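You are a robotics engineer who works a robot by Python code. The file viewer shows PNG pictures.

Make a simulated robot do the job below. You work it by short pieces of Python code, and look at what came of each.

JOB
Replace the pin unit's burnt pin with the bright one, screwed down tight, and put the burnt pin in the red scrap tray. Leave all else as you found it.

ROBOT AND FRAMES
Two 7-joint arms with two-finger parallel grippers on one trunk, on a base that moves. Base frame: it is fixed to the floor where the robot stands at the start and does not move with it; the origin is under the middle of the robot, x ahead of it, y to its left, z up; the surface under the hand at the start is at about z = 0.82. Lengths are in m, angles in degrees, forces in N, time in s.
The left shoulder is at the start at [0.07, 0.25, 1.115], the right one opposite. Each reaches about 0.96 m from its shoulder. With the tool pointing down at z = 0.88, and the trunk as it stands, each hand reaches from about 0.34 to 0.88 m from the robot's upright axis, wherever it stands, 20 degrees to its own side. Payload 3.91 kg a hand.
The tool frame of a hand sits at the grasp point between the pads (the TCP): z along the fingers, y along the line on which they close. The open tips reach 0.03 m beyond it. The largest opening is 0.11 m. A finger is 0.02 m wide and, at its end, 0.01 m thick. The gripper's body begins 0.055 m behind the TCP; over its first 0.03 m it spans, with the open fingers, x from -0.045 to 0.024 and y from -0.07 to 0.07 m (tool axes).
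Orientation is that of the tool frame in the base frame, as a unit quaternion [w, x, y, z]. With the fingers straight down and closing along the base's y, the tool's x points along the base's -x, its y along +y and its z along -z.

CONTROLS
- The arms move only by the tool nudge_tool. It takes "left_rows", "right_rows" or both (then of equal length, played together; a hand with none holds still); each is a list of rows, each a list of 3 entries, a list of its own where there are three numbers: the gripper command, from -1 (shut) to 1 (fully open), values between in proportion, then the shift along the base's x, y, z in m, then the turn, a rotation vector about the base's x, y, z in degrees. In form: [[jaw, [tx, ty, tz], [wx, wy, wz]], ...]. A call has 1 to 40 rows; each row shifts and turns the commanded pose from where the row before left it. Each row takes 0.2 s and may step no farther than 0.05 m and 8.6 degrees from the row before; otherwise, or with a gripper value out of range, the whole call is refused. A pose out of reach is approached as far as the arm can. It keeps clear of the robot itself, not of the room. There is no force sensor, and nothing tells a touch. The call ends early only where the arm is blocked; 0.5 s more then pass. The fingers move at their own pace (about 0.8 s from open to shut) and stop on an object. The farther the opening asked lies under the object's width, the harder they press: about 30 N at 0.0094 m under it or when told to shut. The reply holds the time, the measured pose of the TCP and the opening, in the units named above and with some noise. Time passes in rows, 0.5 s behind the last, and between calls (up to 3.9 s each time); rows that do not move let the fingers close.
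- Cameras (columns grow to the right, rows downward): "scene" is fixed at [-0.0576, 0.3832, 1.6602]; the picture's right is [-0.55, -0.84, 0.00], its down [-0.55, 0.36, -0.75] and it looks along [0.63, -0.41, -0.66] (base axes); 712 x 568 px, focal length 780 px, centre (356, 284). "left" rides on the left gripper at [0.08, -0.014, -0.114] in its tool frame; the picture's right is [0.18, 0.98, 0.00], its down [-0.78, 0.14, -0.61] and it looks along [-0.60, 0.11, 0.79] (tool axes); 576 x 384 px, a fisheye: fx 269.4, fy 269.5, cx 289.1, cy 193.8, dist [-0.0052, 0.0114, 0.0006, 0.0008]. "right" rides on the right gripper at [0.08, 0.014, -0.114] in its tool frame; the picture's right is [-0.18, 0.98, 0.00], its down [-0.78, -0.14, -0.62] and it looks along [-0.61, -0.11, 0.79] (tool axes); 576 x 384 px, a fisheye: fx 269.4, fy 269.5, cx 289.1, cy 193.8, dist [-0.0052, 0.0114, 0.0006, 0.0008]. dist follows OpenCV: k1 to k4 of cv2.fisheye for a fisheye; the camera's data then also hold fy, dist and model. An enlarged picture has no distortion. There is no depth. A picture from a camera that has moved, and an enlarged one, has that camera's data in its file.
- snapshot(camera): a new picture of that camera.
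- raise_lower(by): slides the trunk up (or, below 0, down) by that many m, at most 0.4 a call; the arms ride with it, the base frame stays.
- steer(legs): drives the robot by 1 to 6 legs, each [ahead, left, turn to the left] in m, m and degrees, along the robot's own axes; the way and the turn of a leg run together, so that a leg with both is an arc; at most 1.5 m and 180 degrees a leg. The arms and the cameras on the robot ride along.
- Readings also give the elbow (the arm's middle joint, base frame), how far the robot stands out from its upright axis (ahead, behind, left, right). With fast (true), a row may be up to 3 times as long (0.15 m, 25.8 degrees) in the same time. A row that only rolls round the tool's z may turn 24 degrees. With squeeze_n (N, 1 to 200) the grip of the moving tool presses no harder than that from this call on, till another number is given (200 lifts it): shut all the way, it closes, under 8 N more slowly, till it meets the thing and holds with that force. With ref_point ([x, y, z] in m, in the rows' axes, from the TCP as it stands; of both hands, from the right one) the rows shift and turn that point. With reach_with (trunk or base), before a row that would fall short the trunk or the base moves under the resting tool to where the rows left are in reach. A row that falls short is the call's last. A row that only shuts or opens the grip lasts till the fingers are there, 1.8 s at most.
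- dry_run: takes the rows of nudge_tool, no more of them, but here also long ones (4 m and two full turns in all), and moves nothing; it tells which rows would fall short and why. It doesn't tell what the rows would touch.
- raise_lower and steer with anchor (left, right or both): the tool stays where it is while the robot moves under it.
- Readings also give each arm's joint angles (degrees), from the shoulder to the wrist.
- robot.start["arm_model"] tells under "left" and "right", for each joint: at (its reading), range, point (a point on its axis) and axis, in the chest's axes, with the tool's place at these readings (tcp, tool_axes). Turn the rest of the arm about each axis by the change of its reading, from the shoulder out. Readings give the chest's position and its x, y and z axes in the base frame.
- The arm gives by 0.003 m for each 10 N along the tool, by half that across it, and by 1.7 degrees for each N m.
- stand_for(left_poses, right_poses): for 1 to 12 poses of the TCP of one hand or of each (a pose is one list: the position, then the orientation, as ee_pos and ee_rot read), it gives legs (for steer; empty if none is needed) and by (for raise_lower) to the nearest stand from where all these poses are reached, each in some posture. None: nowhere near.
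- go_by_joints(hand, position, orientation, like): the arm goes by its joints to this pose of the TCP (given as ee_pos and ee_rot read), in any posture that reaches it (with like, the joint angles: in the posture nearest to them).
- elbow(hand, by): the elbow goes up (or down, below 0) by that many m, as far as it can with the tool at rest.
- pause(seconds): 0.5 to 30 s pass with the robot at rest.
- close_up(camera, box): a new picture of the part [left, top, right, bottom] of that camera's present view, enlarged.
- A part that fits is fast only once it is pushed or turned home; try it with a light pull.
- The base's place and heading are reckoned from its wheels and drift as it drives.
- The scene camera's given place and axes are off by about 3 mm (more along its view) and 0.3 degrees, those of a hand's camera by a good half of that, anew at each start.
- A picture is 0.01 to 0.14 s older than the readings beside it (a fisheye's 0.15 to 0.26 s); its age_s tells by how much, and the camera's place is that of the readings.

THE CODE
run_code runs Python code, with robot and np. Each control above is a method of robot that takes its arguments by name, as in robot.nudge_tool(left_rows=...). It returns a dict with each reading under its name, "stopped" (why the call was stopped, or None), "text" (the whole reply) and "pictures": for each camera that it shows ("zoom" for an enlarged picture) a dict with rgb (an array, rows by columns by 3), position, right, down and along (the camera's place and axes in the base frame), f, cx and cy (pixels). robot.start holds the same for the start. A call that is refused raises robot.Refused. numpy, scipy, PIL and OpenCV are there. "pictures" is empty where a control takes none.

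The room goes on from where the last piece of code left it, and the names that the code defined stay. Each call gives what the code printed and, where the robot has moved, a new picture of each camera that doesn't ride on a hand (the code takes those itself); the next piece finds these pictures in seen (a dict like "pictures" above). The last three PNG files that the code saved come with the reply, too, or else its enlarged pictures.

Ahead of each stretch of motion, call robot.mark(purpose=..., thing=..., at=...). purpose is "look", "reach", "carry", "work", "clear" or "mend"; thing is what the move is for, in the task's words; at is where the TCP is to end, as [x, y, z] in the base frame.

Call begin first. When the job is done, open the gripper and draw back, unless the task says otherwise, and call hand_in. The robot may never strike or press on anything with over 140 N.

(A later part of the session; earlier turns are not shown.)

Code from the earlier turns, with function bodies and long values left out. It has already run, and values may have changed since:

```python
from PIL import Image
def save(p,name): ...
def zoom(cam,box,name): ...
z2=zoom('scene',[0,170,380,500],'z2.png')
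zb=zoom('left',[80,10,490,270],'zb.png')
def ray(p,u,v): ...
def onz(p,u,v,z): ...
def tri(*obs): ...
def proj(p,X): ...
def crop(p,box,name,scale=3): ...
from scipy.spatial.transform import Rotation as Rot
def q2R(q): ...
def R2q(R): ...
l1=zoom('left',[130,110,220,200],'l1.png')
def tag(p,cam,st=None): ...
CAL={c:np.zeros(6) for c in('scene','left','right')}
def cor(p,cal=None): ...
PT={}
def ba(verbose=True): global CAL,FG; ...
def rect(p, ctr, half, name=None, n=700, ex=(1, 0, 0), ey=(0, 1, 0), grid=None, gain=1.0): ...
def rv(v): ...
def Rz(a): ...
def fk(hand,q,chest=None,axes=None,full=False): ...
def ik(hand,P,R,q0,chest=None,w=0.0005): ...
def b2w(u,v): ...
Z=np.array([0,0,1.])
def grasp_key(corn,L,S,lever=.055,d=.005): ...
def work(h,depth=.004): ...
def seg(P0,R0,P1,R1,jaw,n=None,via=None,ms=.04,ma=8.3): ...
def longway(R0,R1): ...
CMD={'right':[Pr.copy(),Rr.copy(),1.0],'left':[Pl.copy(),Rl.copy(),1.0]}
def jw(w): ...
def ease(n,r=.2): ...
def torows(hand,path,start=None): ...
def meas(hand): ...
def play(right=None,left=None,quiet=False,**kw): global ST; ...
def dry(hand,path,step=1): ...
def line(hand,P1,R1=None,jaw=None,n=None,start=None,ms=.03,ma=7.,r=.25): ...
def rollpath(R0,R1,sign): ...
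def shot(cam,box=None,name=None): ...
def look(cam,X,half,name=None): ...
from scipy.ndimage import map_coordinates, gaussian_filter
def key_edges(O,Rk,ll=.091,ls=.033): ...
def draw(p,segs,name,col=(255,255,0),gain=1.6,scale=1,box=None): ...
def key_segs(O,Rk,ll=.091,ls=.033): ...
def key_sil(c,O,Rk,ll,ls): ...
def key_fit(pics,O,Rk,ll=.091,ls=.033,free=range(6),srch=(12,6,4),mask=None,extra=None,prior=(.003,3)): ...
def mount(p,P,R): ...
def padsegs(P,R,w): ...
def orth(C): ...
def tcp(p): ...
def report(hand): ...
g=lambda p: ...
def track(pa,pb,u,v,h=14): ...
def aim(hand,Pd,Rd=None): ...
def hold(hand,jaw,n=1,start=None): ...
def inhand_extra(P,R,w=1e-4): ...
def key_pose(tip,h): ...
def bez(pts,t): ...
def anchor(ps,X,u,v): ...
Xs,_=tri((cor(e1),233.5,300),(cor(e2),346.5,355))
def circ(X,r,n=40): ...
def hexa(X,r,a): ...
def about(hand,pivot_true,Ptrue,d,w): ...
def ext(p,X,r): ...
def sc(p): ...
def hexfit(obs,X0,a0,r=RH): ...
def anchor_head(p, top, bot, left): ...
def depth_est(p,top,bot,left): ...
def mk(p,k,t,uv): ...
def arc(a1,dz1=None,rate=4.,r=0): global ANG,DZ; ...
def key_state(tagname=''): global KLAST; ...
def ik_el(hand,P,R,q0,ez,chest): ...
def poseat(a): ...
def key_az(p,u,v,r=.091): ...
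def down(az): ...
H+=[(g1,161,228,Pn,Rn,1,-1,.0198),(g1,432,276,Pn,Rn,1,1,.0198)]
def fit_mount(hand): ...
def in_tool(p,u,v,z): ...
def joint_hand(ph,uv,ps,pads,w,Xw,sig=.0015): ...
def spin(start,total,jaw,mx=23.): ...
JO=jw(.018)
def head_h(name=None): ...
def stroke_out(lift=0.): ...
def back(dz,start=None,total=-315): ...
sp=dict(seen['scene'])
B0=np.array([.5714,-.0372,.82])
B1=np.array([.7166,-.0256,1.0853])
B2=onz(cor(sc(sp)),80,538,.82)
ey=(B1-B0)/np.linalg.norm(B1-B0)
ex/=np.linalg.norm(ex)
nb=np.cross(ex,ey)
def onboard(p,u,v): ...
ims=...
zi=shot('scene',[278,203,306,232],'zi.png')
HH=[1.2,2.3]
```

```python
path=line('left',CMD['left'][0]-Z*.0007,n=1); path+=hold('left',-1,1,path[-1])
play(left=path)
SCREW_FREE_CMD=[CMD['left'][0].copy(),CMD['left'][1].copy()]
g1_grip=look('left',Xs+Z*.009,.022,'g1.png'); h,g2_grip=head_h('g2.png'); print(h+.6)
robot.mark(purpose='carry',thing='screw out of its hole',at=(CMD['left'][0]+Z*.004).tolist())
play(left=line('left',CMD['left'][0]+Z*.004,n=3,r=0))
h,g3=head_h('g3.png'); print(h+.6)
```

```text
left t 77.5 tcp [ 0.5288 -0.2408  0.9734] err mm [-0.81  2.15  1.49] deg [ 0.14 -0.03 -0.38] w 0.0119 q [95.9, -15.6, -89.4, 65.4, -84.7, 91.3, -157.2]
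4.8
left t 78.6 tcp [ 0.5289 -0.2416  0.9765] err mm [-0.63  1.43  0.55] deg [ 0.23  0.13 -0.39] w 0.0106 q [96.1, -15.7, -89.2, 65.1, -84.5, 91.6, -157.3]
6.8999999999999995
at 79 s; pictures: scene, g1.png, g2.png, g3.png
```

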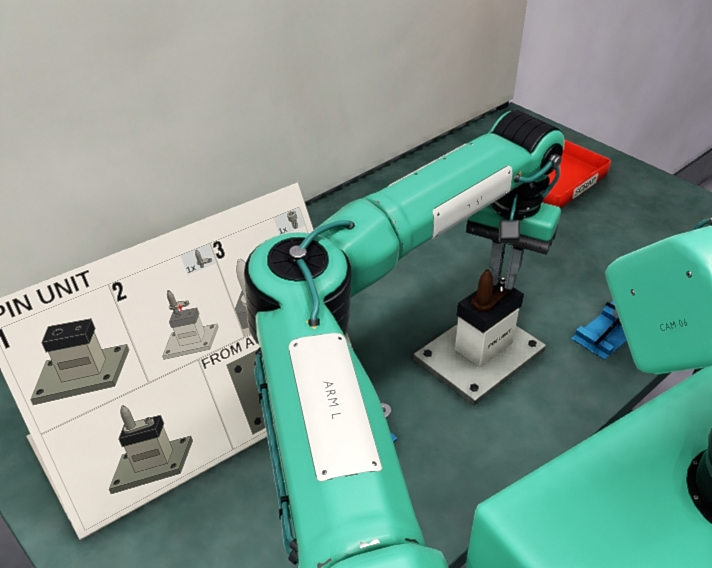

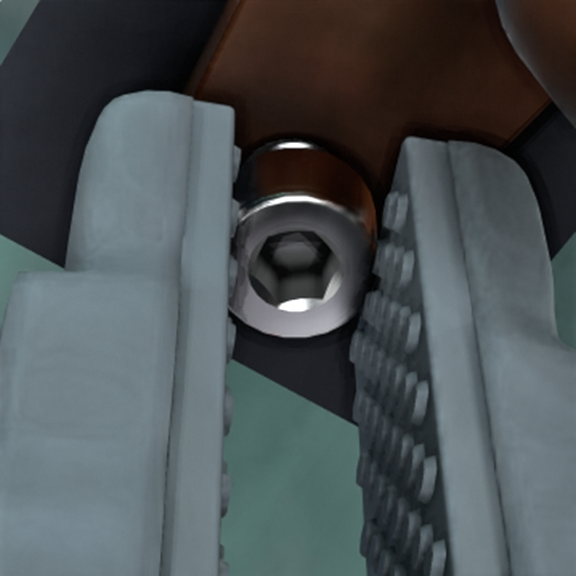

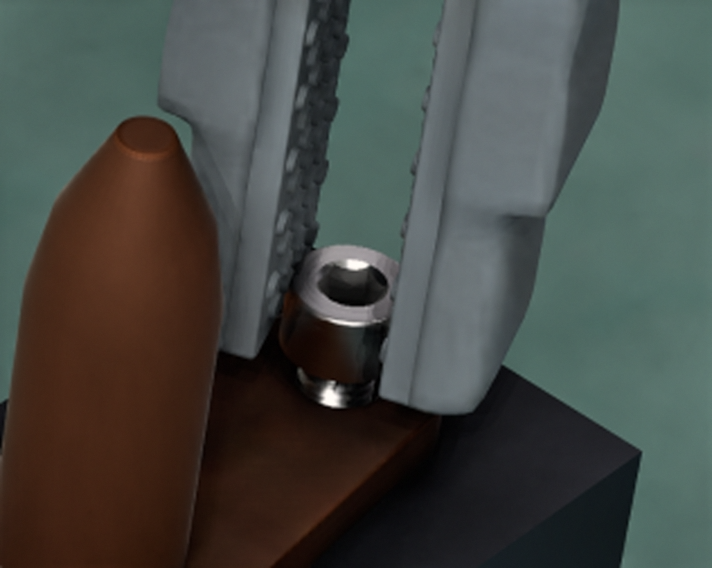

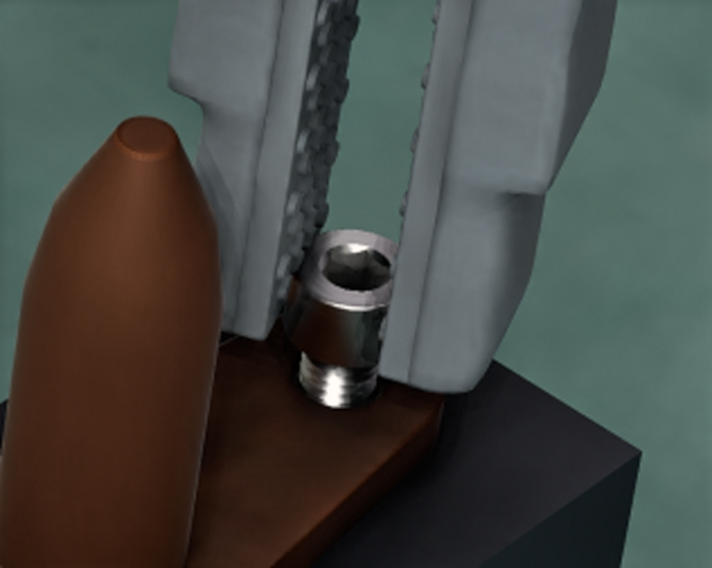

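```python
g4=look('left',Xs+Z*.009,.018,'g4.png')
g5=look('scene',Xs+Z*.003,.014,'g5.png')
```

```text
at 79 s; pictures: g4.png, g5.png
```

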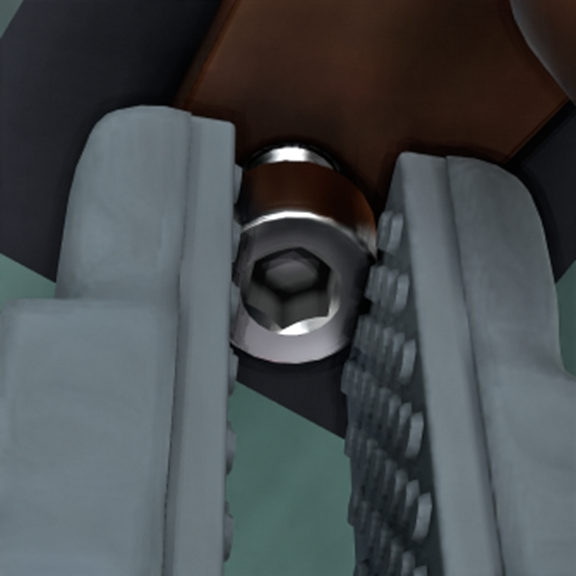

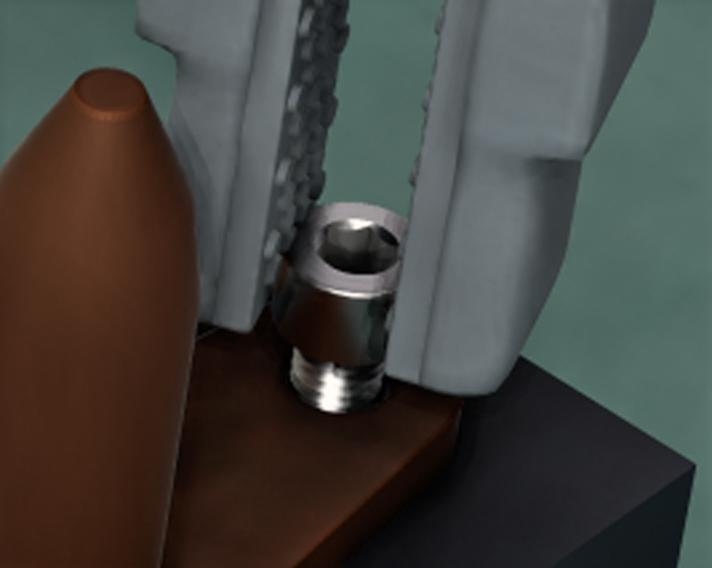

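```python
ST=robot.pause(seconds=1.0); report('left')
g4b=look('left',Xs+Z*.009,.018,'g4b.png')
g5b=look('scene',Xs+Z*.003,.014,'g5b.png')
Pn,Rn=tcp(g4b)
Pt,Rt=joint_hand(g4,[289,291],g5,[(1,1,249,331),(1,-1,386,375)],.0106,Xs+Z*.007)
print(Rt.T@(Xs+Z*.007-Pt)*1000, proj(cor(sc(g5)),Xs+Z*.007))
```

```text
left t 79.6 tcp [ 0.5285 -0.2416  0.9764] err mm [-1.11  1.43  0.46] deg [ 0.23  0.12 -0.39] w 0.0106 q [96.1, -15.7, -89.2, 65.2, -84.5, 91.6, -157.3]
hand offset [-0.4232  0.1181 -1.0366] res [-0.3  0.1 -0.7  1.   0.  -2.1  0.2  0.1 -0.7]
[-0.6726 -0.0941 25.5989] [358.206  244.8562]
at 80 s; pictures: scene, g4b.png, g5b.png
```

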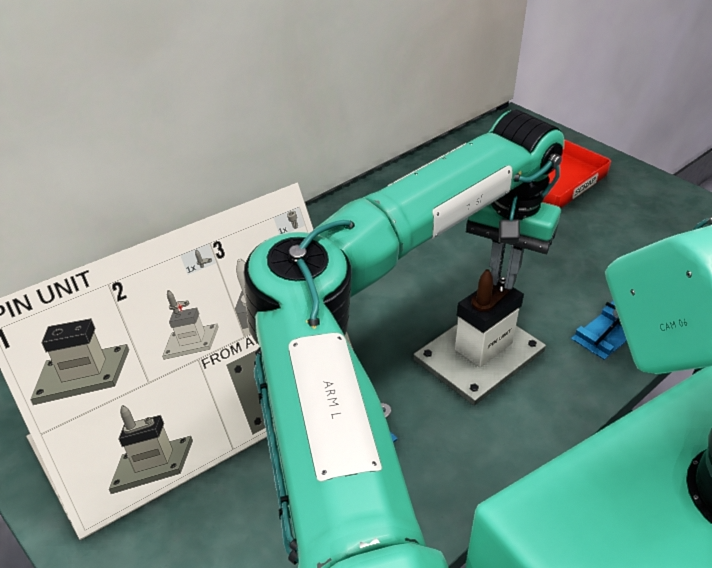

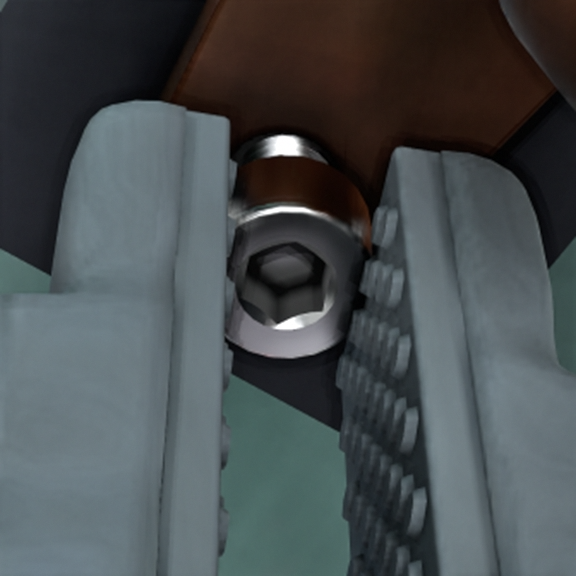

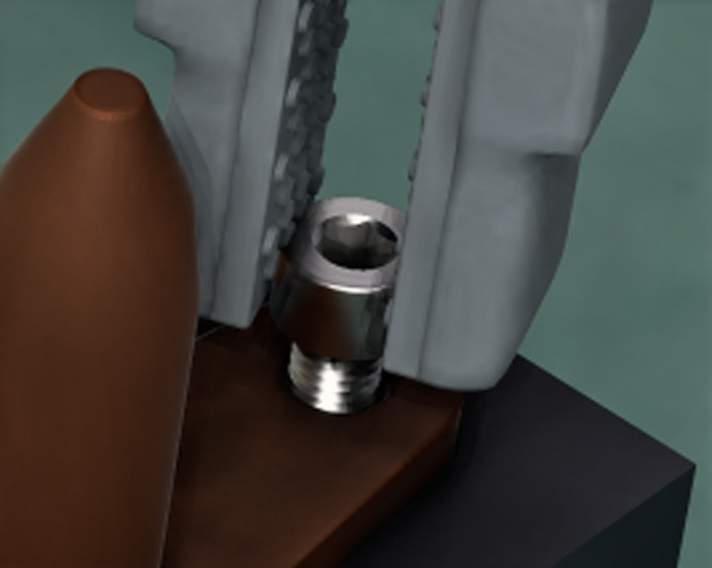

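```python
PIN=np.array([.5229,-.2031,.9345]); FA=np.degrees(np.arctan2(*(Xs-PIN)[1::-1])); print('flag az',FA)
P0,R0,_=CMD['left']; PARK=np.array([.585,.17,1.125])
pathL=line('left',P0+Z*.014,n=4,r=0); P1=pathL[-1][0]
pathL+=[(bez([P1,P1+[0,0,.13],P1+[0,0,.14],PARK+[-.04,-.2,0],PARK],t),Rz(100*max(0,(t-.15)/.85))@R0,-1) for t in ease(24,.3)]
for p,r,j in pathL[::2]: print(p)
dry('left',pathL)
P0,R0,_=CMD['right']; Pe=np.array([PIN[0],PIN[1],1.03]); Re=down(FA)
w=Rot.from_matrix(Re@R0.T).as_rotvec()
pathR=hold('right',CMD['right'][2],10)+[(bez([P0,P0+[0,0,.13],Pe+[-.03,-.08,.04],Pe],t),Rot.from_rotvec(w*min(1,t*1.2)).as_matrix()@R0,jw(.012+(.036-.012)*min(1,2*t))) for t in ease(18,.3)]
pathR+=hold('right',pathR[-1][2],2,pathR[-1])
for (p,r,j),(pl_,_,_) in list(zip(pathR,pathL))[10::2]: print(p,np.linalg.norm((p-pl_)[:2]).round(3))
dry('right',pathR)
```

```text
flag az -81.39927498792204
[ 0.5296 -0.243   0.9794]
[ 0.5296 -0.243   0.9864]
[ 0.5296 -0.243   0.9992]
[ 0.5296 -0.2427  1.0232]
[ 0.5297 -0.2407  1.0508]
[ 0.5304 -0.2331  1.0779]
[ 0.5319 -0.215   1.0992]
[ 0.5348 -0.1843  1.1127]
[ 0.5394 -0.1401  1.1204]
[ 0.546  -0.0824  1.1241]
[ 0.5549 -0.0129  1.1253]
[0.565  0.0563 1.1253]
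[0.5744 0.1135 1.1251]
[0.5821 0.1553 1.125 ]
every row is in reach
[ 0.4194 -0.4065  0.9063] 0.206
[ 0.4215 -0.4029  0.9342] 0.218
[ 0.4286 -0.3907  0.9695] 0.232
[ 0.4423 -0.3666  1.0033] 0.246
[ 0.4598 -0.3349  1.027 ] 0.267
[ 0.4791 -0.2985  1.0406] 0.296
[ 0.4981 -0.2602  1.0442] 0.324
[ 0.5122 -0.2293  1.0398] 0.348
[ 0.5205 -0.2093  1.0329] 0.37
right hand would fall short: row 21, 22, 23, 24, 25, 26, 27, 28 (row 21: the arm would meet the other arm; short by 0.016 m and 2.0 degrees; the last pose is in reach with the trunk moved by -0.25 m; with reach_with the robot looks for a place from which the rows are in reach)
at 80 s; pictures: scene
```

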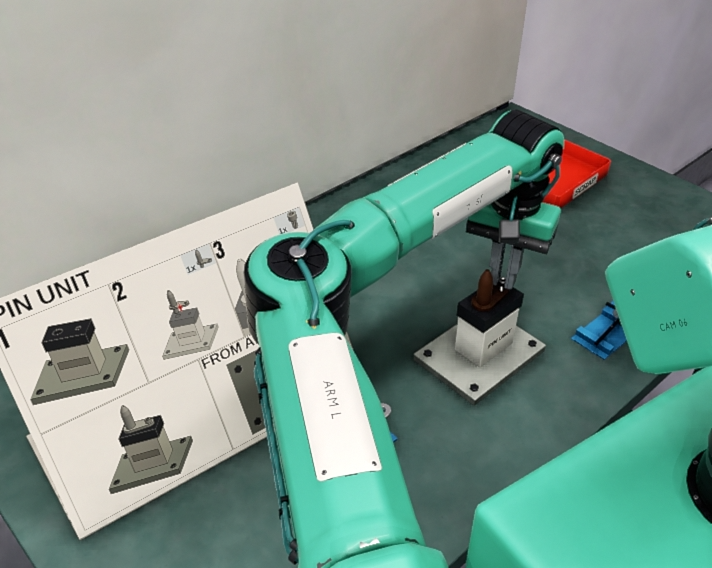

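```python
def dry2(right,left):
    n=max(len(right),len(left)); a=right+[right[-1]]*(n-len(right)); b=left+[left[-1]]*(n-len(left))
    t=robot.dry_run(right_rows=torows('right',a),left_rows=torows('left',b))['text']; print(t); return 'every row' in t
if dry2(pathR,pathL):
    robot.mark(purpose='reach',thing='burnt pin (right hand), while the left holds the screw aside',at=[PIN[0],PIN[1],.9725])
    play(right=pathR,left=pathL)
    m1=look('right',PIN+Z*.02+np.array([.003,-.015,0]),.05,'m1.png')
    m2=look('scene',PIN+Z*.04,.06,'m2.png')
    Pn,Rn=tcp(shot('left')); m3=look('left',Pn+Rn@[0,0,.03],.018,'m3.png')
```

```text
every row is in reach
right t 88.0 tcp [ 0.5215 -0.2035  1.0281] err mm [-1.42 -0.42 -1.94] deg [ 0.25 -0.35 -0.15] w 0.0354 q [-45.5, 141.0, 50.3, 112.6, 118.5, -71.1, -41.3]
left t 88.0 tcp [0.5853 0.1708 1.1258] err mm [0.25 0.8  0.85] deg [-0.02  0.31 -0.09] w 0.0106 q [109.7, 36.4, -87.3, 93.9, -72.9, 103.2, -78.2]
at 88 s; pictures: scene, m1.png, m2.png, m3.png
```

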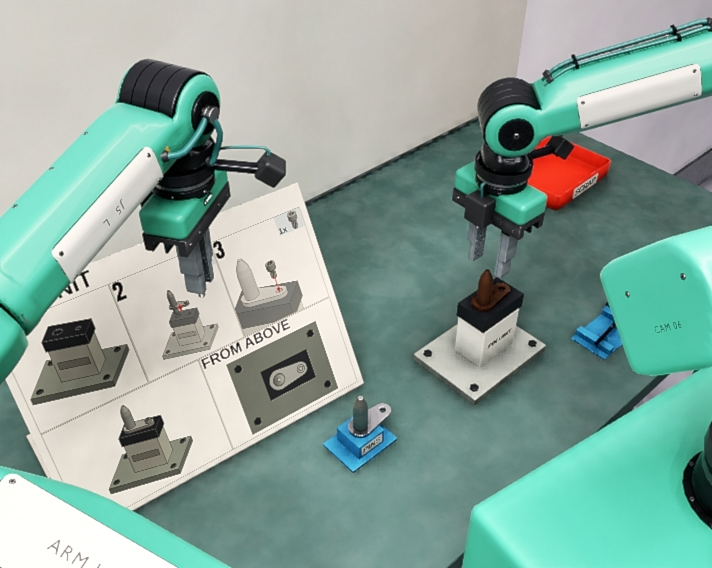

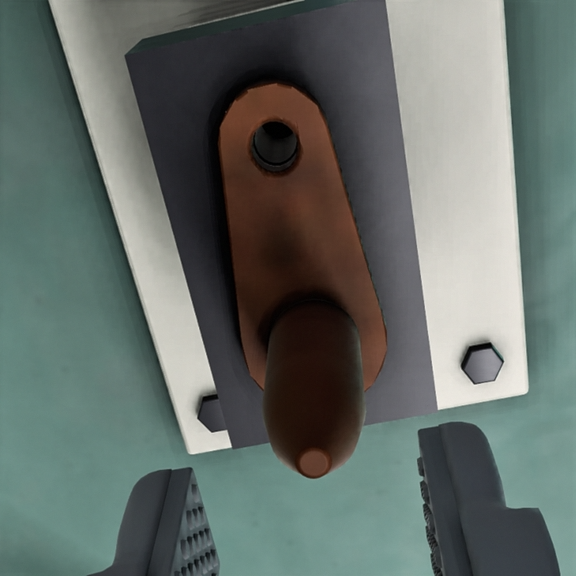

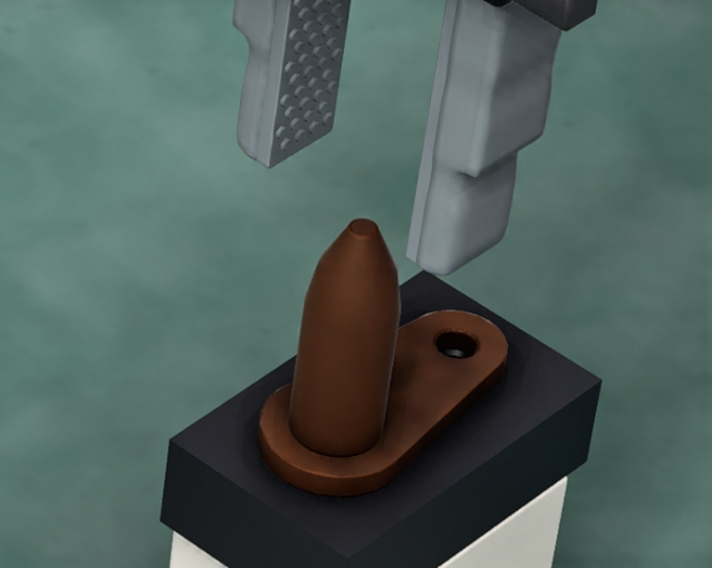

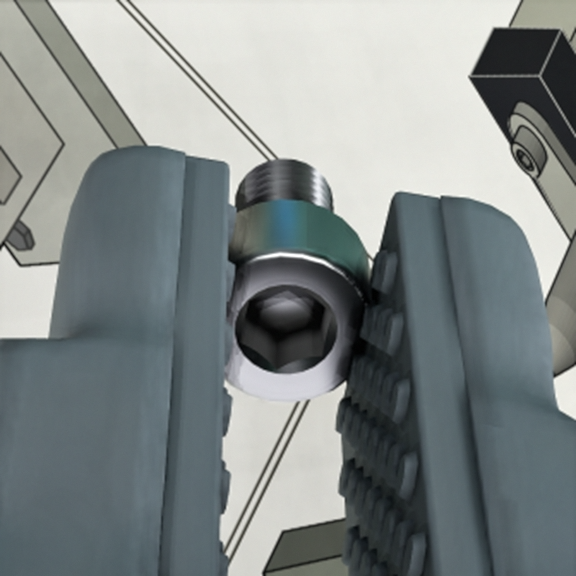

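```python
Pn,Rn=tcp(m1)
H+=[(m1,191,467,Pn,Rn,1,-1,.0354),(m1,418,431,Pn,Rn,1,1,.0354)]
print(CAL['right']); CR=fit_mount('right')
print('tip by scene',onz(cor(sc(m2)),364,227,.989),'hole',onz(cor(sc(m2)),457,344,.9347))
TIP=onz(cor(sc(m2)),364,227,.989)
Pt,Rt=joint_hand(m1,[314,463],m2,[(-1,-1,270,167),(1,-1,333,128),(-1,1,407,259)],.0354,TIP)
print('pin tip in tool',Rt.T@(TIP-Pt)*1000,'world',(TIP-Pt)*1000)
m1a=dict(m1); m1a['position']=m1['position']+Pt-Pn
print('hole',tri((cor(m1a),275.5,145),(cor(sc(m2)),457,344)))
for k,a,b in(('bk_b',(126,55),(425,272)),('bk_l',(233,449),(169,440)),('bk_f',(437,409),(348,557))): print(k,tri((cor(m1a),*a),(cor(sc(m2)),*b)))
```

```text
[ 0.0002 -0.0009  0.0006 -0.0006 -0.0009 -0.0008]
[ 0.3098 -1.002   0.6907] [ 0.0007 -0.0714 -0.1441] [-0.2413  0.855  -0.0241] [-0.03 -0.23 -0.03  0.18  0.    0.1  -0.04 -0.29 -0.03  0.06 -0.    0.07  0.16  0.04  0.01 -0.12]
tip by scene [ 0.5231 -0.2036  0.989 ] hole [ 0.5285 -0.242   0.9347]
hand offset [0.9154 0.8738 1.4223] res [ 0.6  0.6  0.9 -4.1  3.  -3.6 -1.1 -3.9 -0.6 -1.1 -3.1]
pin tip in tool [ 1.2007 -0.2421 40.4852] world [  0.6618  -0.9783 -40.4865]
hole (array([ 0.5295, -0.2435,  0.9332]), [0.3, 0.3])
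bk_b (array([ 0.5573, -0.2589,  0.9268]), [0.0, 0.0])
bk_l (array([ 0.5436, -0.1759,  0.9277]), [0.16, 0.16])
bk_f (array([ 0.4948, -0.1847,  0.9277]), [0.38, 0.38])
at 88 s; pictures: none, as the robot has not moved
```

```python
Pd=np.array([TIP[0],TIP[1],.9725]); Pc=CMD['right'][0]+(Pd-Pt); Rc=rv([-.15,.2,0])@CMD['right'][1]
robot.mark(purpose='reach',thing='burnt pin',at=Pd.tolist())
path=line('right',Pc,Rc,jw(.032),n=6); path+=hold('right',jw(.032),1,path[-1])+hold('right',-1,1,path[-1])
play(right=path)
PINCMD=[Pc.copy(),Rc.copy()]
n1=look('right',PIN+Z*.005+np.array([.003,-.018,0]),.045,'n1.png')
n2=look('scene',PIN+Z*.01+np.array([.003,-.018,0]),.05,'n2.png')
print(ST['right_elbow'])
```

```text
right t 90.0 tcp [ 0.5224 -0.2033  0.9733] err mm [-1.14  0.73  0.29] deg [ 0.29 -0.4  -0.31] w 0.0196 q [-50.0, 141.9, 47.3, 114.1, 113.6, -65.2, -39.1]
[0.3253, -0.4855, 1.3122]
at 90 s; pictures: scene, n1.png, n2.png
```

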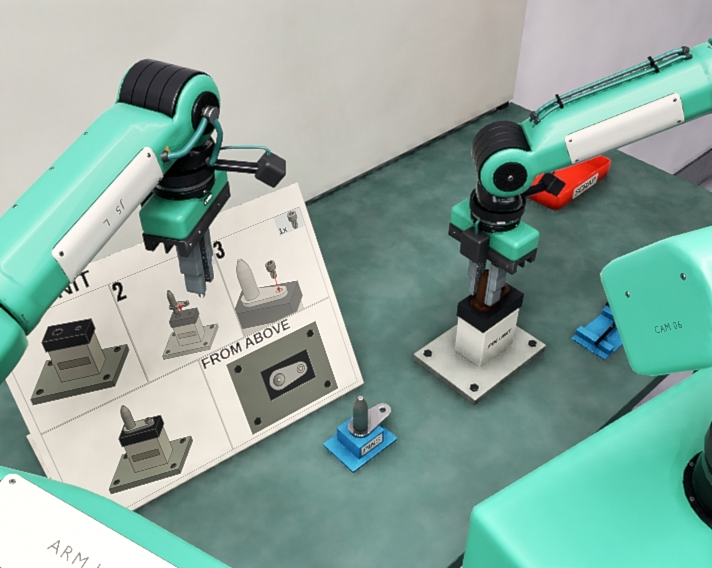

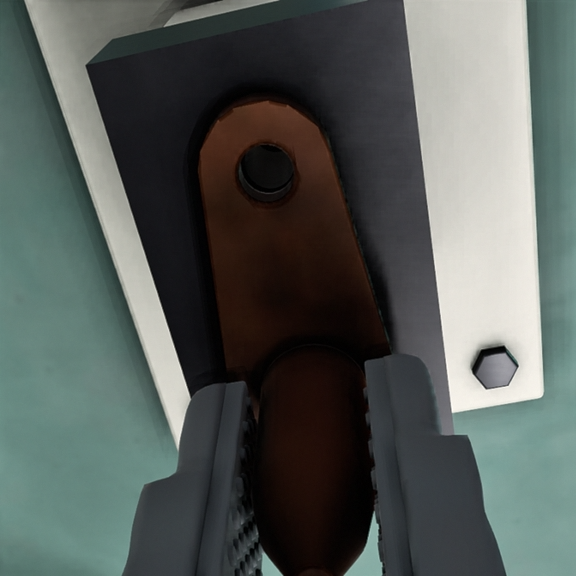

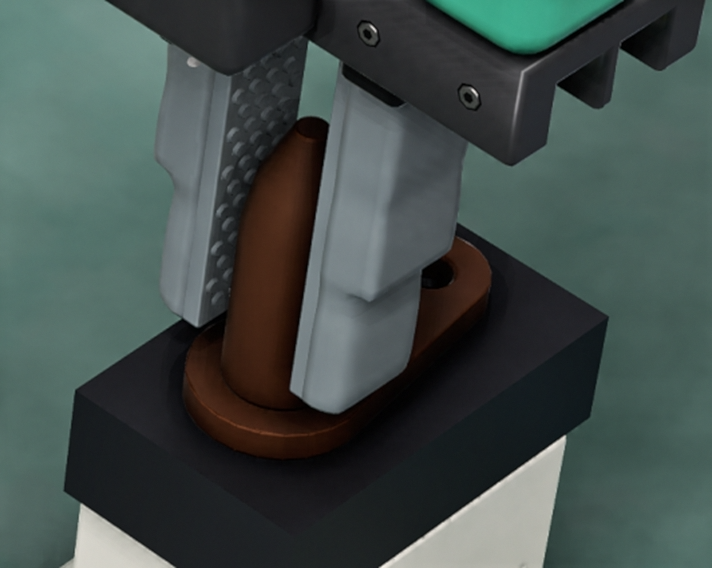

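```python
c=cor(sc(sp)); Fb=onz(c,556,210,.82); print(Fb)
for h in(.845,.85,.855): print(h,[onz(c,*uv,h) for uv in((557,195),(499,167),(553,135),(611,158))])
robot.mark(purpose='carry',thing='burnt pin to the red scrap tray',at=[.68,-.55,.88])
path=line('right',CMD['right'][0]+Z*.04,n=8,r=.3)
play(right=path)
o1=look('right',PIN+Z*.02+np.array([.003,-.018,0]),.045,'o1.png')
o2=look('scene',PIN+Z*.02+np.array([.003,-.018,0]),.05,'o2.png')
```

```text
[ 0.7335 -0.5683  0.82  ]
0.845 [array([ 0.7437, -0.5749,  0.845 ]), array([ 0.8738, -0.548 ,  0.845 ]), array([ 0.906 , -0.7198,  0.845 ]), array([ 0.7796, -0.7532,  0.845 ])]
0.85 [array([ 0.7388, -0.569 ,  0.85  ]), array([ 0.8681, -0.5423,  0.85  ]), array([ 0.9001, -0.713 ,  0.85  ]), array([ 0.7745, -0.7462,  0.85  ])]
0.855 [array([ 0.7339, -0.5632,  0.855 ]), array([ 0.8624, -0.5366,  0.855 ]), array([ 0.8942, -0.7063,  0.855 ]), array([ 0.7694, -0.7393,  0.855 ])]
right t 92.1 tcp [ 0.5224 -0.2041  1.013 ] err mm [-1.15 -0.04  0.01] deg [ 0.3 -0.4 -0.3] w 0.0196 q [-46.5, 141.2, 49.1, 113.0, 117.4, -69.3, -41.1]
at 92 s; pictures: scene, o1.png, o2.png
```

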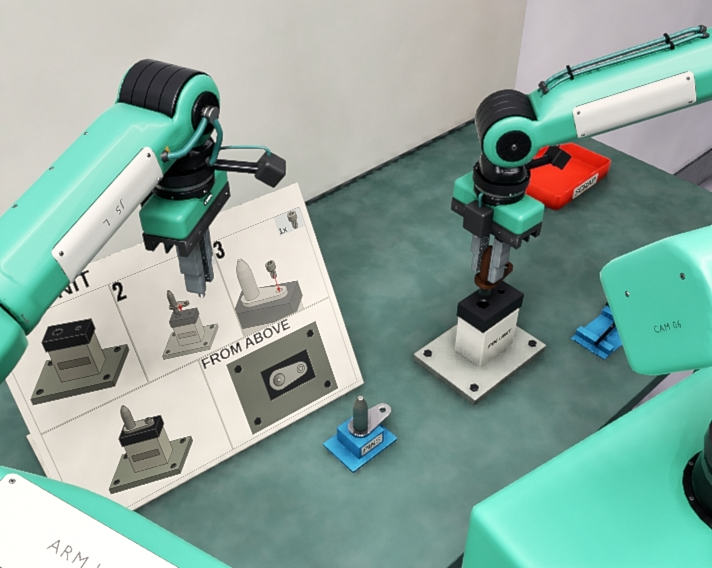

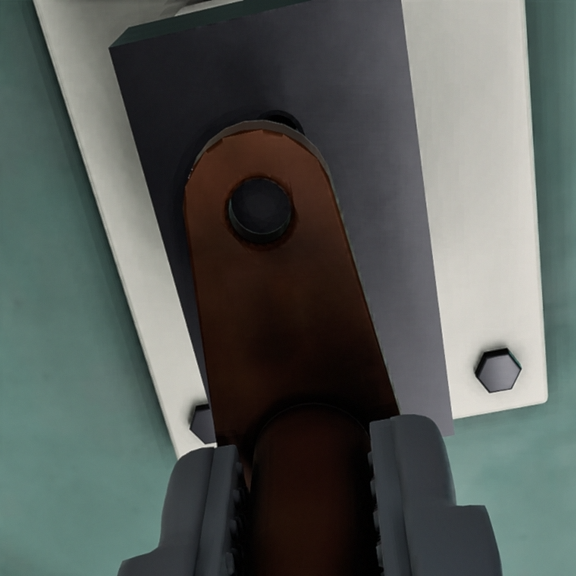

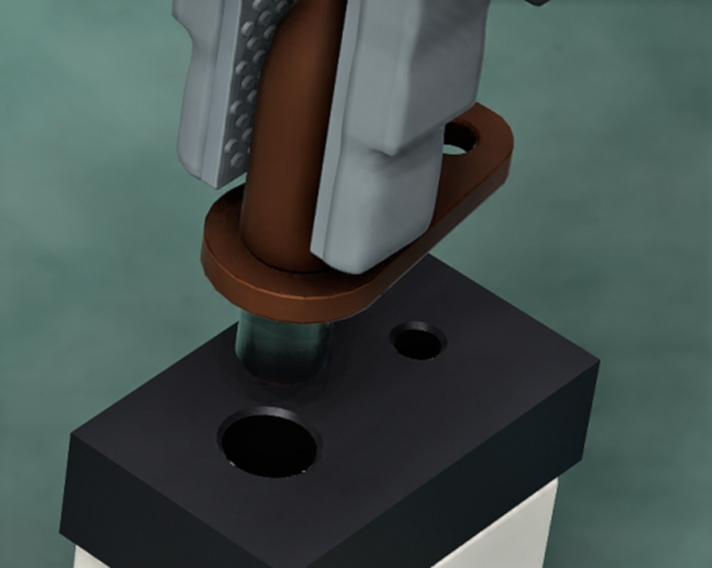

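```python
o3=sc(look('scene',np.array([.526,-.2225,.9287]),.032,'o3.png'))
c=cor(sc(o2)); ZB=.9287
BORE=onz(c,270,441,ZB); TAP=onz(c,419,340,ZB); print(BORE,TAP,np.linalg.norm(BORE-TAP))
for h in(.018,.020,.022): print(h,ext(sc(o2),np.array([TIP[0],TIP[1],ZB+.04-h]),.008))
TR=np.array([.82,-.643,.823]); az=-35.; th=48.
u_=np.array([np.cos(np.radians(az)),np.sin(np.radians(az)),0])
Rt_=rv(np.cross(u_,Z)*th)@down(az); print(Rt_)
Pt_=TR+u_*(.02-.043)+Z*(.0491+.002); print(Pt_)
P0,R0,_=CMD['right']; w=Rot.from_matrix(Rt_@R0.T).as_rotvec()
pathT=[(bez([P0,P0+[.03,-.06,.02],Pt_+[-.03,.04,.13],Pt_+Z*.09,Pt_+Z*.035],t),Rot.from_rotvec(w*min(1,t*1.1)).as_matrix()@R0,-1) for t in ease(20,.3)]
for p,r,j in pathT[::2]: print(p,p+r@[0,0,.065])
dry('right',pathT+line('right',Pt_,Rt_,start=pathT[-1]))
```

```text
[ 0.5226 -0.2031  0.9287] [ 0.5288 -0.2423  0.9287] 0.03975009054971864
0.018 (array([237.6569, 313.0499]), array([331.5876, 374.8484]), array([284.5891, 343.7746]))
0.02 (array([236.4652, 321.7501]), array([330.2791, 383.5712]), array([283.3392, 352.4862]))
0.022 (array([235.2765, 330.429 ]), array([328.9738, 392.2725]), array([282.0923, 361.1765]))
[[ 0.5481 -0.5736  0.6087]
 [-0.3838 -0.8192 -0.4263]
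 [ 0.7431  0.     -0.6691]]
[ 0.8012 -0.6298  0.8741]
[ 0.5268 -0.2103  1.0147] [ 0.5274 -0.2117  0.9497]
[ 0.5425 -0.2371  1.0179] [ 0.5454 -0.2419  0.9532]
[ 0.5763 -0.2914  1.0186] [ 0.5829 -0.3008  0.9547]
[ 0.6292 -0.3734  1.0137] [ 0.6409 -0.3881  0.9515]
[ 0.685  -0.4582  1.0031] [ 0.7024 -0.4775  0.9435]
[ 0.7337 -0.5312  0.9878] [ 0.757  -0.5541  0.9316]
[ 0.77   -0.5848  0.9688] [ 0.7993 -0.6104  0.9167]
[ 0.7914 -0.6159  0.9472] [ 0.8265 -0.6431  0.8998]
[ 0.7993 -0.6272  0.9282] [ 0.8388 -0.6549  0.8847]
[ 0.8011 -0.6297  0.914 ] [ 0.8406 -0.6574  0.8705]
right hand would fall short: row 21, 22 (row 21: joint 1, 2 at its end (1 is at the shoulder); short by 0.004 m and 0.0 degrees; another posture of the arm reaches the last pose; with reach_with the robot looks for a place from which the rows are in reach)
at 92 s; pictures: scene, o3.png
```

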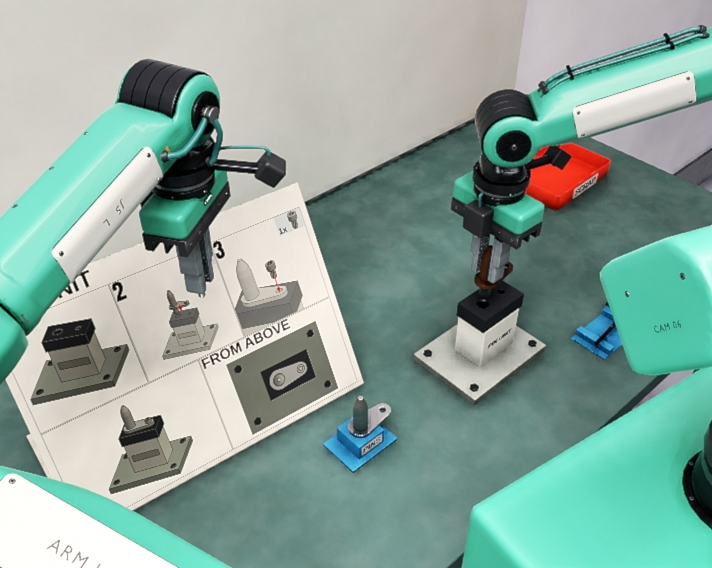

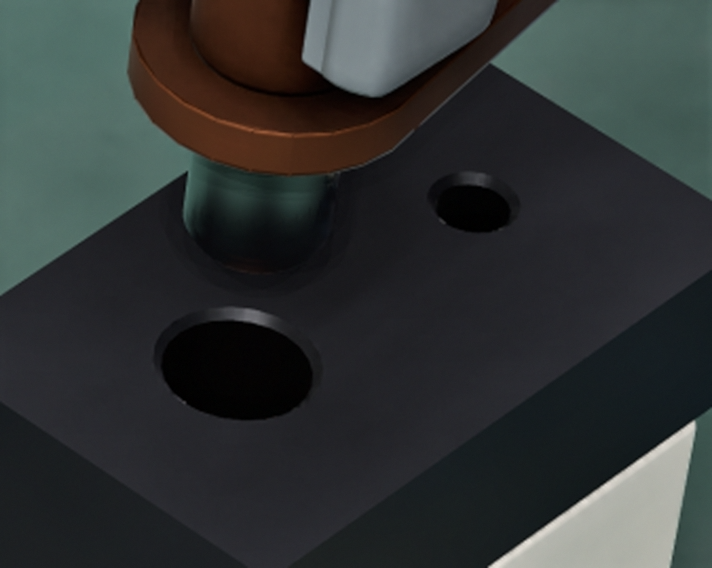

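```python
NP=np.array([PT['ntip'][0],PT['ntip'][1],PT['nhole'][2]]); NA=np.degrees(np.arctan2(*(PT['nhole']-PT['ntip'])[1::-1])); print(NP,NA,PT['ntip'],PT['nhole'])
ch=np.array(ST['chest position']); print(ch)
q=np.array(ST['right_joint angles']); qb=q.copy(); qb[0]+=180; qb[1]=180-qb[1]; qb[2]-=180
Pb_=NP+Z*.038
for dz in(0,-.05,-.1,-.15,.1):
    for nm,qq in(('now',q),('other',qb)):
        a,e1_=ik('right',Pt_,Rt_,qq,ch+Z*dz); b,e2_=ik('right',Pb_,down(NA),qq,ch+Z*dz)
        print(dz,nm,'tray',a.round(),round(e1_,2),'| pin',b.round(),round(e2_,2))
dry('right',line('right',Pb_+Z*.15,down(NA),n=6)+[(Pb_+Z*.1,down(NA),-1),(Pb_+Z*.05,down(NA),-1),(Pb_,down(NA),-1)])
```

```text
[0.4863 0.023  0.8546] -80.19193383862114 [0.4863 0.023  0.9096] [ 0.4931 -0.0164  0.8546]
[ 0.0041 -0.0012  1.1151]
0 now tray [-66. 147.   4.  63.  81. -15. -90.] 1.74 | pin [-66. 147.  61. 122.  99. -49. -17.] 11.05
0 other tray [ 105.   44. -147.   58.   72.  -29. -104.] 0.0 | pin [ 118.    6. -126.  105.  113.  -54.  -17.] 0.0
-0.05 now tray [ -66.  140.   21.   60.   83.  -26. -107.] 0.0 | pin [-66. 147.  68. 121. 102. -56. -18.] 9.74
-0.05 other tray [ 111.   45. -147.   60.   76.  -32. -109.] 0.0 | pin [ 123.    8. -123.  106.  119.  -58.  -20.] 0.0
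-0.1 now tray [ -63.  136.   28.   61.   83.  -33. -114.] 0.0 | pin [-66. 147.  75. 119. 106. -63. -18.] 8.86
-0.1 other tray [ 116.   46. -147.   61.   80.  -35. -115.] 0.0 | pin [ 127.    9. -121.  105.  124.  -62.  -23.] 0.0
-0.15 now tray [ -59.  135.   31.   61.   86.  -38. -120.] 0.0 | pin [-66. 147.  81. 117. 109. -69. -18.] 8.4
-0.15 other tray [ 120.   45. -147.   61.   84.  -39. -120.] 0.0 | pin [ 131.   10. -118.  103.  128.  -67.  -26.] 0.0
0.1 now tray [-66. 147.  -0.  72.  46. -12. -52.] 8.33 | pin [-66. 147.  49. 124.  91. -36. -16.] 14.98
0.1 other tray [  93.   40. -147.   49.   66.  -22.  -94.] 0.0 | pin [ 107.    3. -130.  102.  102.  -49.  -12.] 0.0
right hand would fall short: row 3, 4, 5, 6, 7, 8, 9 (row 3: joint 1, 2 at its end (1 is at the shoulder); short by 0.013 m and 0.0 degrees; another posture of the arm reaches the last pose; with reach_with the robot looks for a place from which the rows are in reach)
at 92 s; pictures: scene
```

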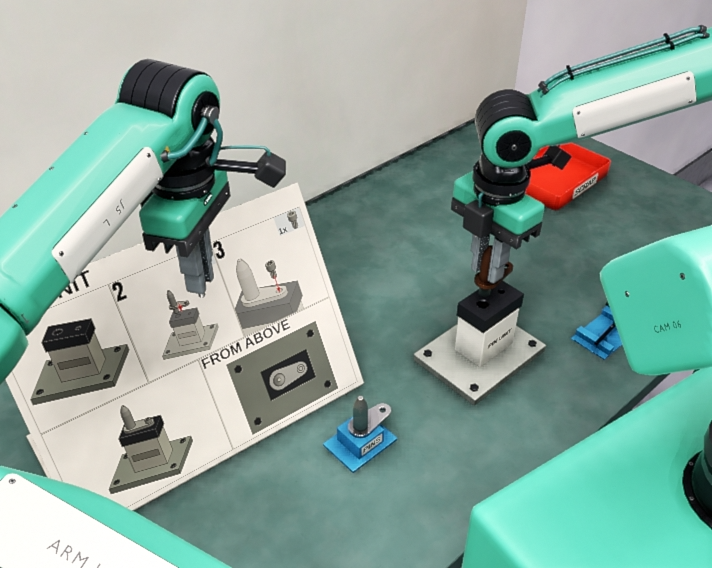

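```python
def tray_plan(az,th,off):
    u_=np.array([np.cos(np.radians(az)),np.sin(np.radians(az)),0]); t=np.radians(th)
    R=rv(np.cross(u_,Z)*th)@down(az)
    P=TR+u_*(off-(.0645*np.sin(t)-.008*np.cos(t)))+Z*(.0645*np.cos(t)+.008*np.sin(t)+.0015)
    P0,R0,_=CMD['right']; w=Rot.from_matrix(R@R0.T).as_rotvec()
    path=[(bez([P0,P0+[.03,-.06,.02],P+[-.03,.04,.13],P+Z*.09,P+Z*.03],s),Rot.from_rotvec(w*min(1,s*1.1)).as_matrix()@R0,-1) for s in ease(20,.3)]
    return P,R,path
for az,th,off in((-35,48,.008),(-42,48,.008),(-42,52,.01),(-50,50,.01),(-35,42,.008)):
    P,R,path=tray_plan(az,th,off); print(az,th,off,P); dry('right',path+line('right',P-Z*.003,R,start=path[-1],n=3))
```

```text
-35 48 0.008 [ 0.7917 -0.6232  0.8736]
right hand would fall short: row 23 (row 23: joint 1, 2 at its end (1 is at the shoulder); short by 0.008 m and 0.0 degrees; another posture of the arm reaches the last pose; with reach_with the robot looks for a place from which the rows are in reach)
-42 48 0.008 [ 0.7943 -0.6199  0.8736]
right hand would fall short: row 22, 23 (row 22: joint 1, 2 at its end (1 is at the shoulder); short by 0.011 m and 0.0 degrees; another posture of the arm reaches the last pose; with reach_with the robot looks for a place from which the rows are in reach)
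-42 52 0.01 [ 0.7933 -0.619   0.8705]
right hand would fall short: row 22, 23 (row 22: joint 1, 2 at its end (1 is at the shoulder); short by 0.012 m and 0.0 degrees; another posture of the arm reaches the last pose; with reach_with the robot looks for a place from which the rows are in reach)
-50 50 0.01 [ 0.798  -0.6167  0.8721]
right hand would fall short: row 19, 20, 21, 22, 23 (row 19: joint 1, 2 at its end (1 is at the shoulder); short by 0.006 m and 0.0 degrees; another posture of the arm reaches the last pose; with reach_with the robot looks for a place from which the rows are in reach)
-35 42 0.008 [ 0.7961 -0.6262  0.8778]
right hand would fall short: row 22, 23 (row 22: joint 1, 2 at its end (1 is at the shoulder); short by 0.008 m and 0.0 degrees; another posture of the arm reaches the last pose; with reach_with the robot looks for a place from which the rows are in reach)
at 92 s; pictures: scene
```

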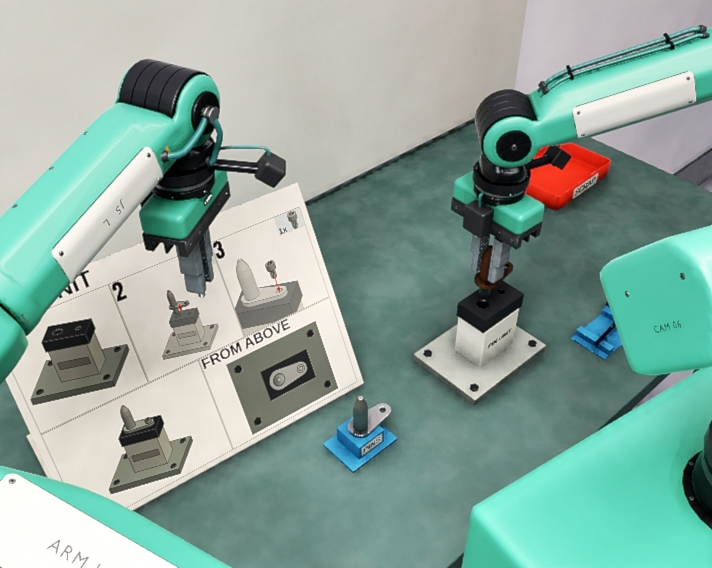

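```python
for az,th,off in((-20,48,.01),(-10,48,.012),(-15,52,.012)):
    P,R,path=tray_plan(az,th,off); print(az,th,off,P); dry('right',path+line('right',P-Z*.003,R,start=path[-1],n=3))
```

```text
-20 48 0.01 [ 0.7894 -0.6319  0.8736]
right hand would fall short: row 23 (row 23: joint 1 at its end (1 is at the shoulder); short by 0.005 m and 0.0 degrees; another posture of the arm reaches the last pose; with reach_with the robot looks for a place from which the rows are in reach)
-10 48 0.012 [ 0.7899 -0.6377  0.8736]
right hand would fall short: row 19, 20, 21, 22, 23 (row 19: joint 1, 7 at its end (1 is at the shoulder); short by 0.006 m and 0.0 degrees; another posture of the arm reaches the last pose; with reach_with the robot looks for a place from which the rows are in reach)
-15 52 0.012 [ 0.7873 -0.6342  0.8705]
right hand would fall short: row 23 (row 23: joint 1 at its end (1 is at the shoulder); short by 0.011 m and 0.0 degrees; another posture of the arm reaches the last pose; with reach_with the robot looks for a place from which the rows are in reach)
at 92 s; pictures: scene
```

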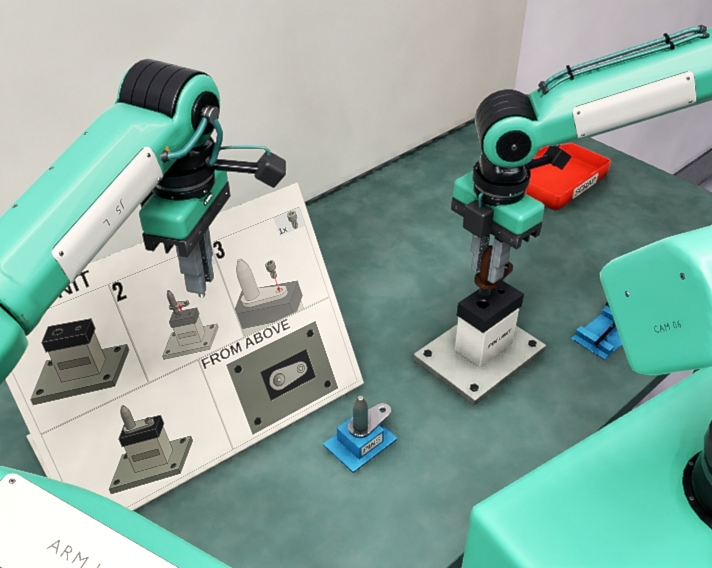

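```python
Pt_,Rt_,pathT=tray_plan(-27,48,.008); dry('right',pathT+line('right',Pt_,Rt_,start=pathT[-1],n=3))
robot.mark(purpose='carry',thing='burnt pin to the red scrap tray',at=Pt_.tolist())
play(right=pathT)
t1=shot('right',None,'t1.png'); t2=shot('scene',[480,90,630,220],'t2.png')
```

```text
every row is in reach
Traceback (most recent call last):
  File "code69", line 4, in <module>
    play(right=pathT)
    ~~~~^^^^^^^^^^^^^
  File "code15", line 24, in play
    r=robot.nudge_tool(**a,**kw); ST=r
Refused: row 7 steps farther than a row can; nothing moved
at 92 s; pictures: scene
```

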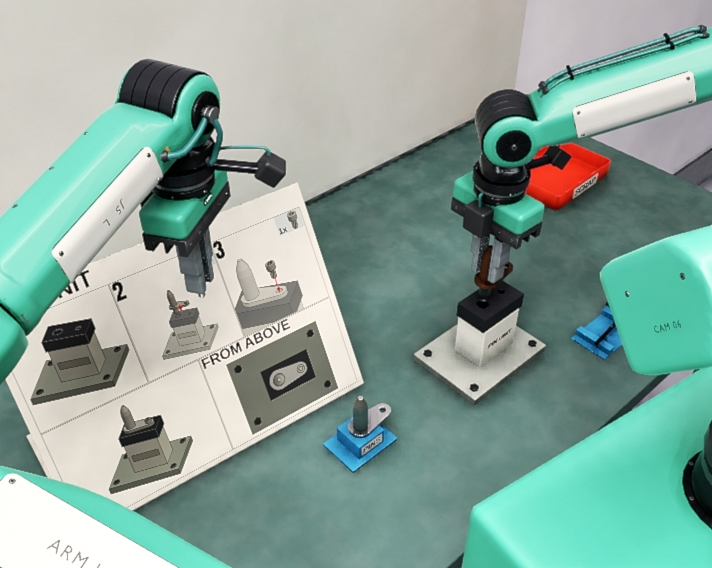

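```python
def timed(fn,ms=.04,ma=7.5,r=.25,nmin=2):
    """fn(t)->(P,R,jaw); even pace with soft start and end, within the row limits"""
    T=np.linspace(0,1,400); S=[fn(t) for t in T]
    ds=[max(np.linalg.norm(b[0]-a[0])/ms,np.degrees(Rot.from_matrix(b[1]@a[1].T).magnitude())/ma,1e-9) for a,b in zip(S,S[1:])]
    s=np.r_[0,np.cumsum(ds)]; n=max(nmin,int(np.ceil(s[-1])))
    while np.diff(np.r_[0,ease(n,r)]).max()*s[-1]>1.05: n+=1
    return [fn(np.interp(e*s[-1],s,T)) for e in ease(n,r)]
P0,R0,_=CMD['right']; w=Rot.from_matrix(Rt_@R0.T).as_rotvec()
pathT=timed(lambda s:(bez([P0,P0+[.03,-.06,.02],Pt_+[-.03,.04,.13],Pt_+Z*.09,Pt_+Z*.03],s),Rot.from_rotvec(w*min(1,s*1.1)).as_matrix()@R0,-1),r=.3)
print(len(pathT))
play(right=pathT)
t1=shot('right',None,'t1.png'); t2=shot('scene',[480,90,630,220],'t2.png')
```

```text
18
right t 96.8 tcp [ 0.789  -0.6275  0.9033] err mm [-0.21 -0.19 -0.31] deg [0.49 0.11 0.2 ] w 0.0196 q [-65.4, 133.6, 25.2, 65.4, 77.0, -22.3, -112.0]
at 97 s; pictures: scene, t1.png, t2.png
```

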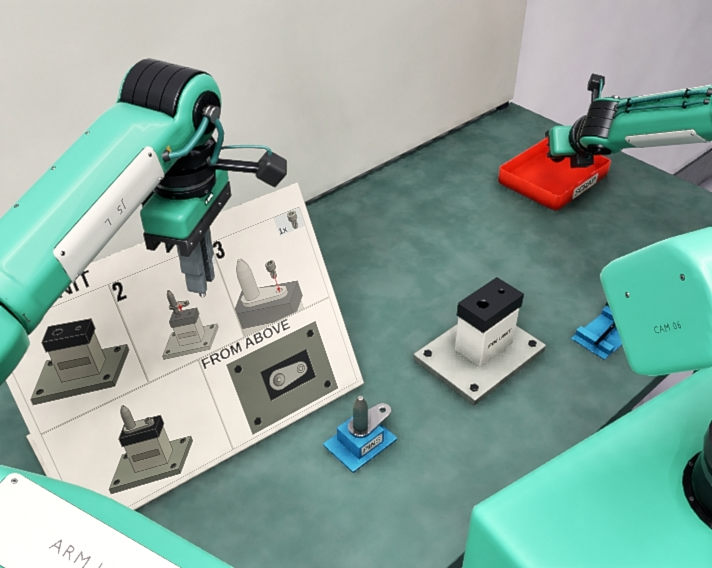

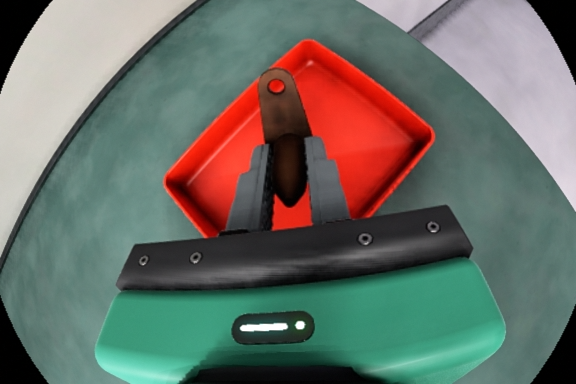

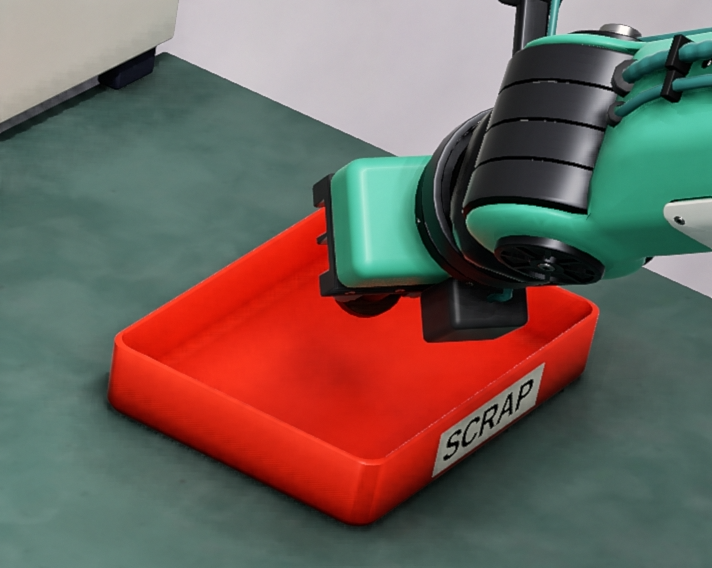

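```python
print(tri((cor(sc(t2)),116,338),(cor(t1),165,181)),tri((cor(sc(t2)),598,308),(cor(t1),435,135)))
path=line('right',Pt_,Rt_,n=5); 
r=play(right=path)
P,R=tcp(shot('right')); print('shank low point',(P+R@[-.008,0,.0645]))
if not r['stopped'] and (P+R@[-.008,0,.0645])[2]<.830:
    robot.mark(purpose='clear',thing='burnt pin in the scrap tray',at=(Pt_-Rt_[:,2]*.06+Z*.1).tolist())
    path=hold('right',jw(.036),1)+hold('right',jw(.036),2)
    P0=CMD['right'][0]
    path+=timed(lambda s:(bez([P0,P0-Rt_[:,2]*.04+Z*.02,P0-Rt_[:,2]*.09+Z*.1],s),Rt_,jw(.036)),ms=.03)
    play(right=path)
t1=shot('right',None,'t1.png'); t2=shot('scene',[480,90,630,220],'t2.png')
```

```text
(array([ 0.8654, -0.5426,  0.8505]), [0.01, 0.01]) (array([ 0.7697, -0.7413,  0.8489]), [1.01, 1.01])
right t 98.5 tcp [ 0.7902 -0.627   0.8723] err mm [ 1.02  0.35 -1.26] deg [0.62 0.19 0.11] w 0.0196 q [-65.7, 143.0, 7.7, 63.8, 80.1, -10.7, -98.8]
shank low point [ 0.828  -0.6457  0.8229]
right t 101.2 tcp [ 0.7305 -0.594   1.0346] err mm [0.92 2.93 0.77] deg [0.59 0.1  0.15] w 0.0354 q [-39.3, 132.8, 12.7, 83.6, 81.1, -30.1, -113.0]
at 101 s; pictures: scene, t1.png, t2.png
```

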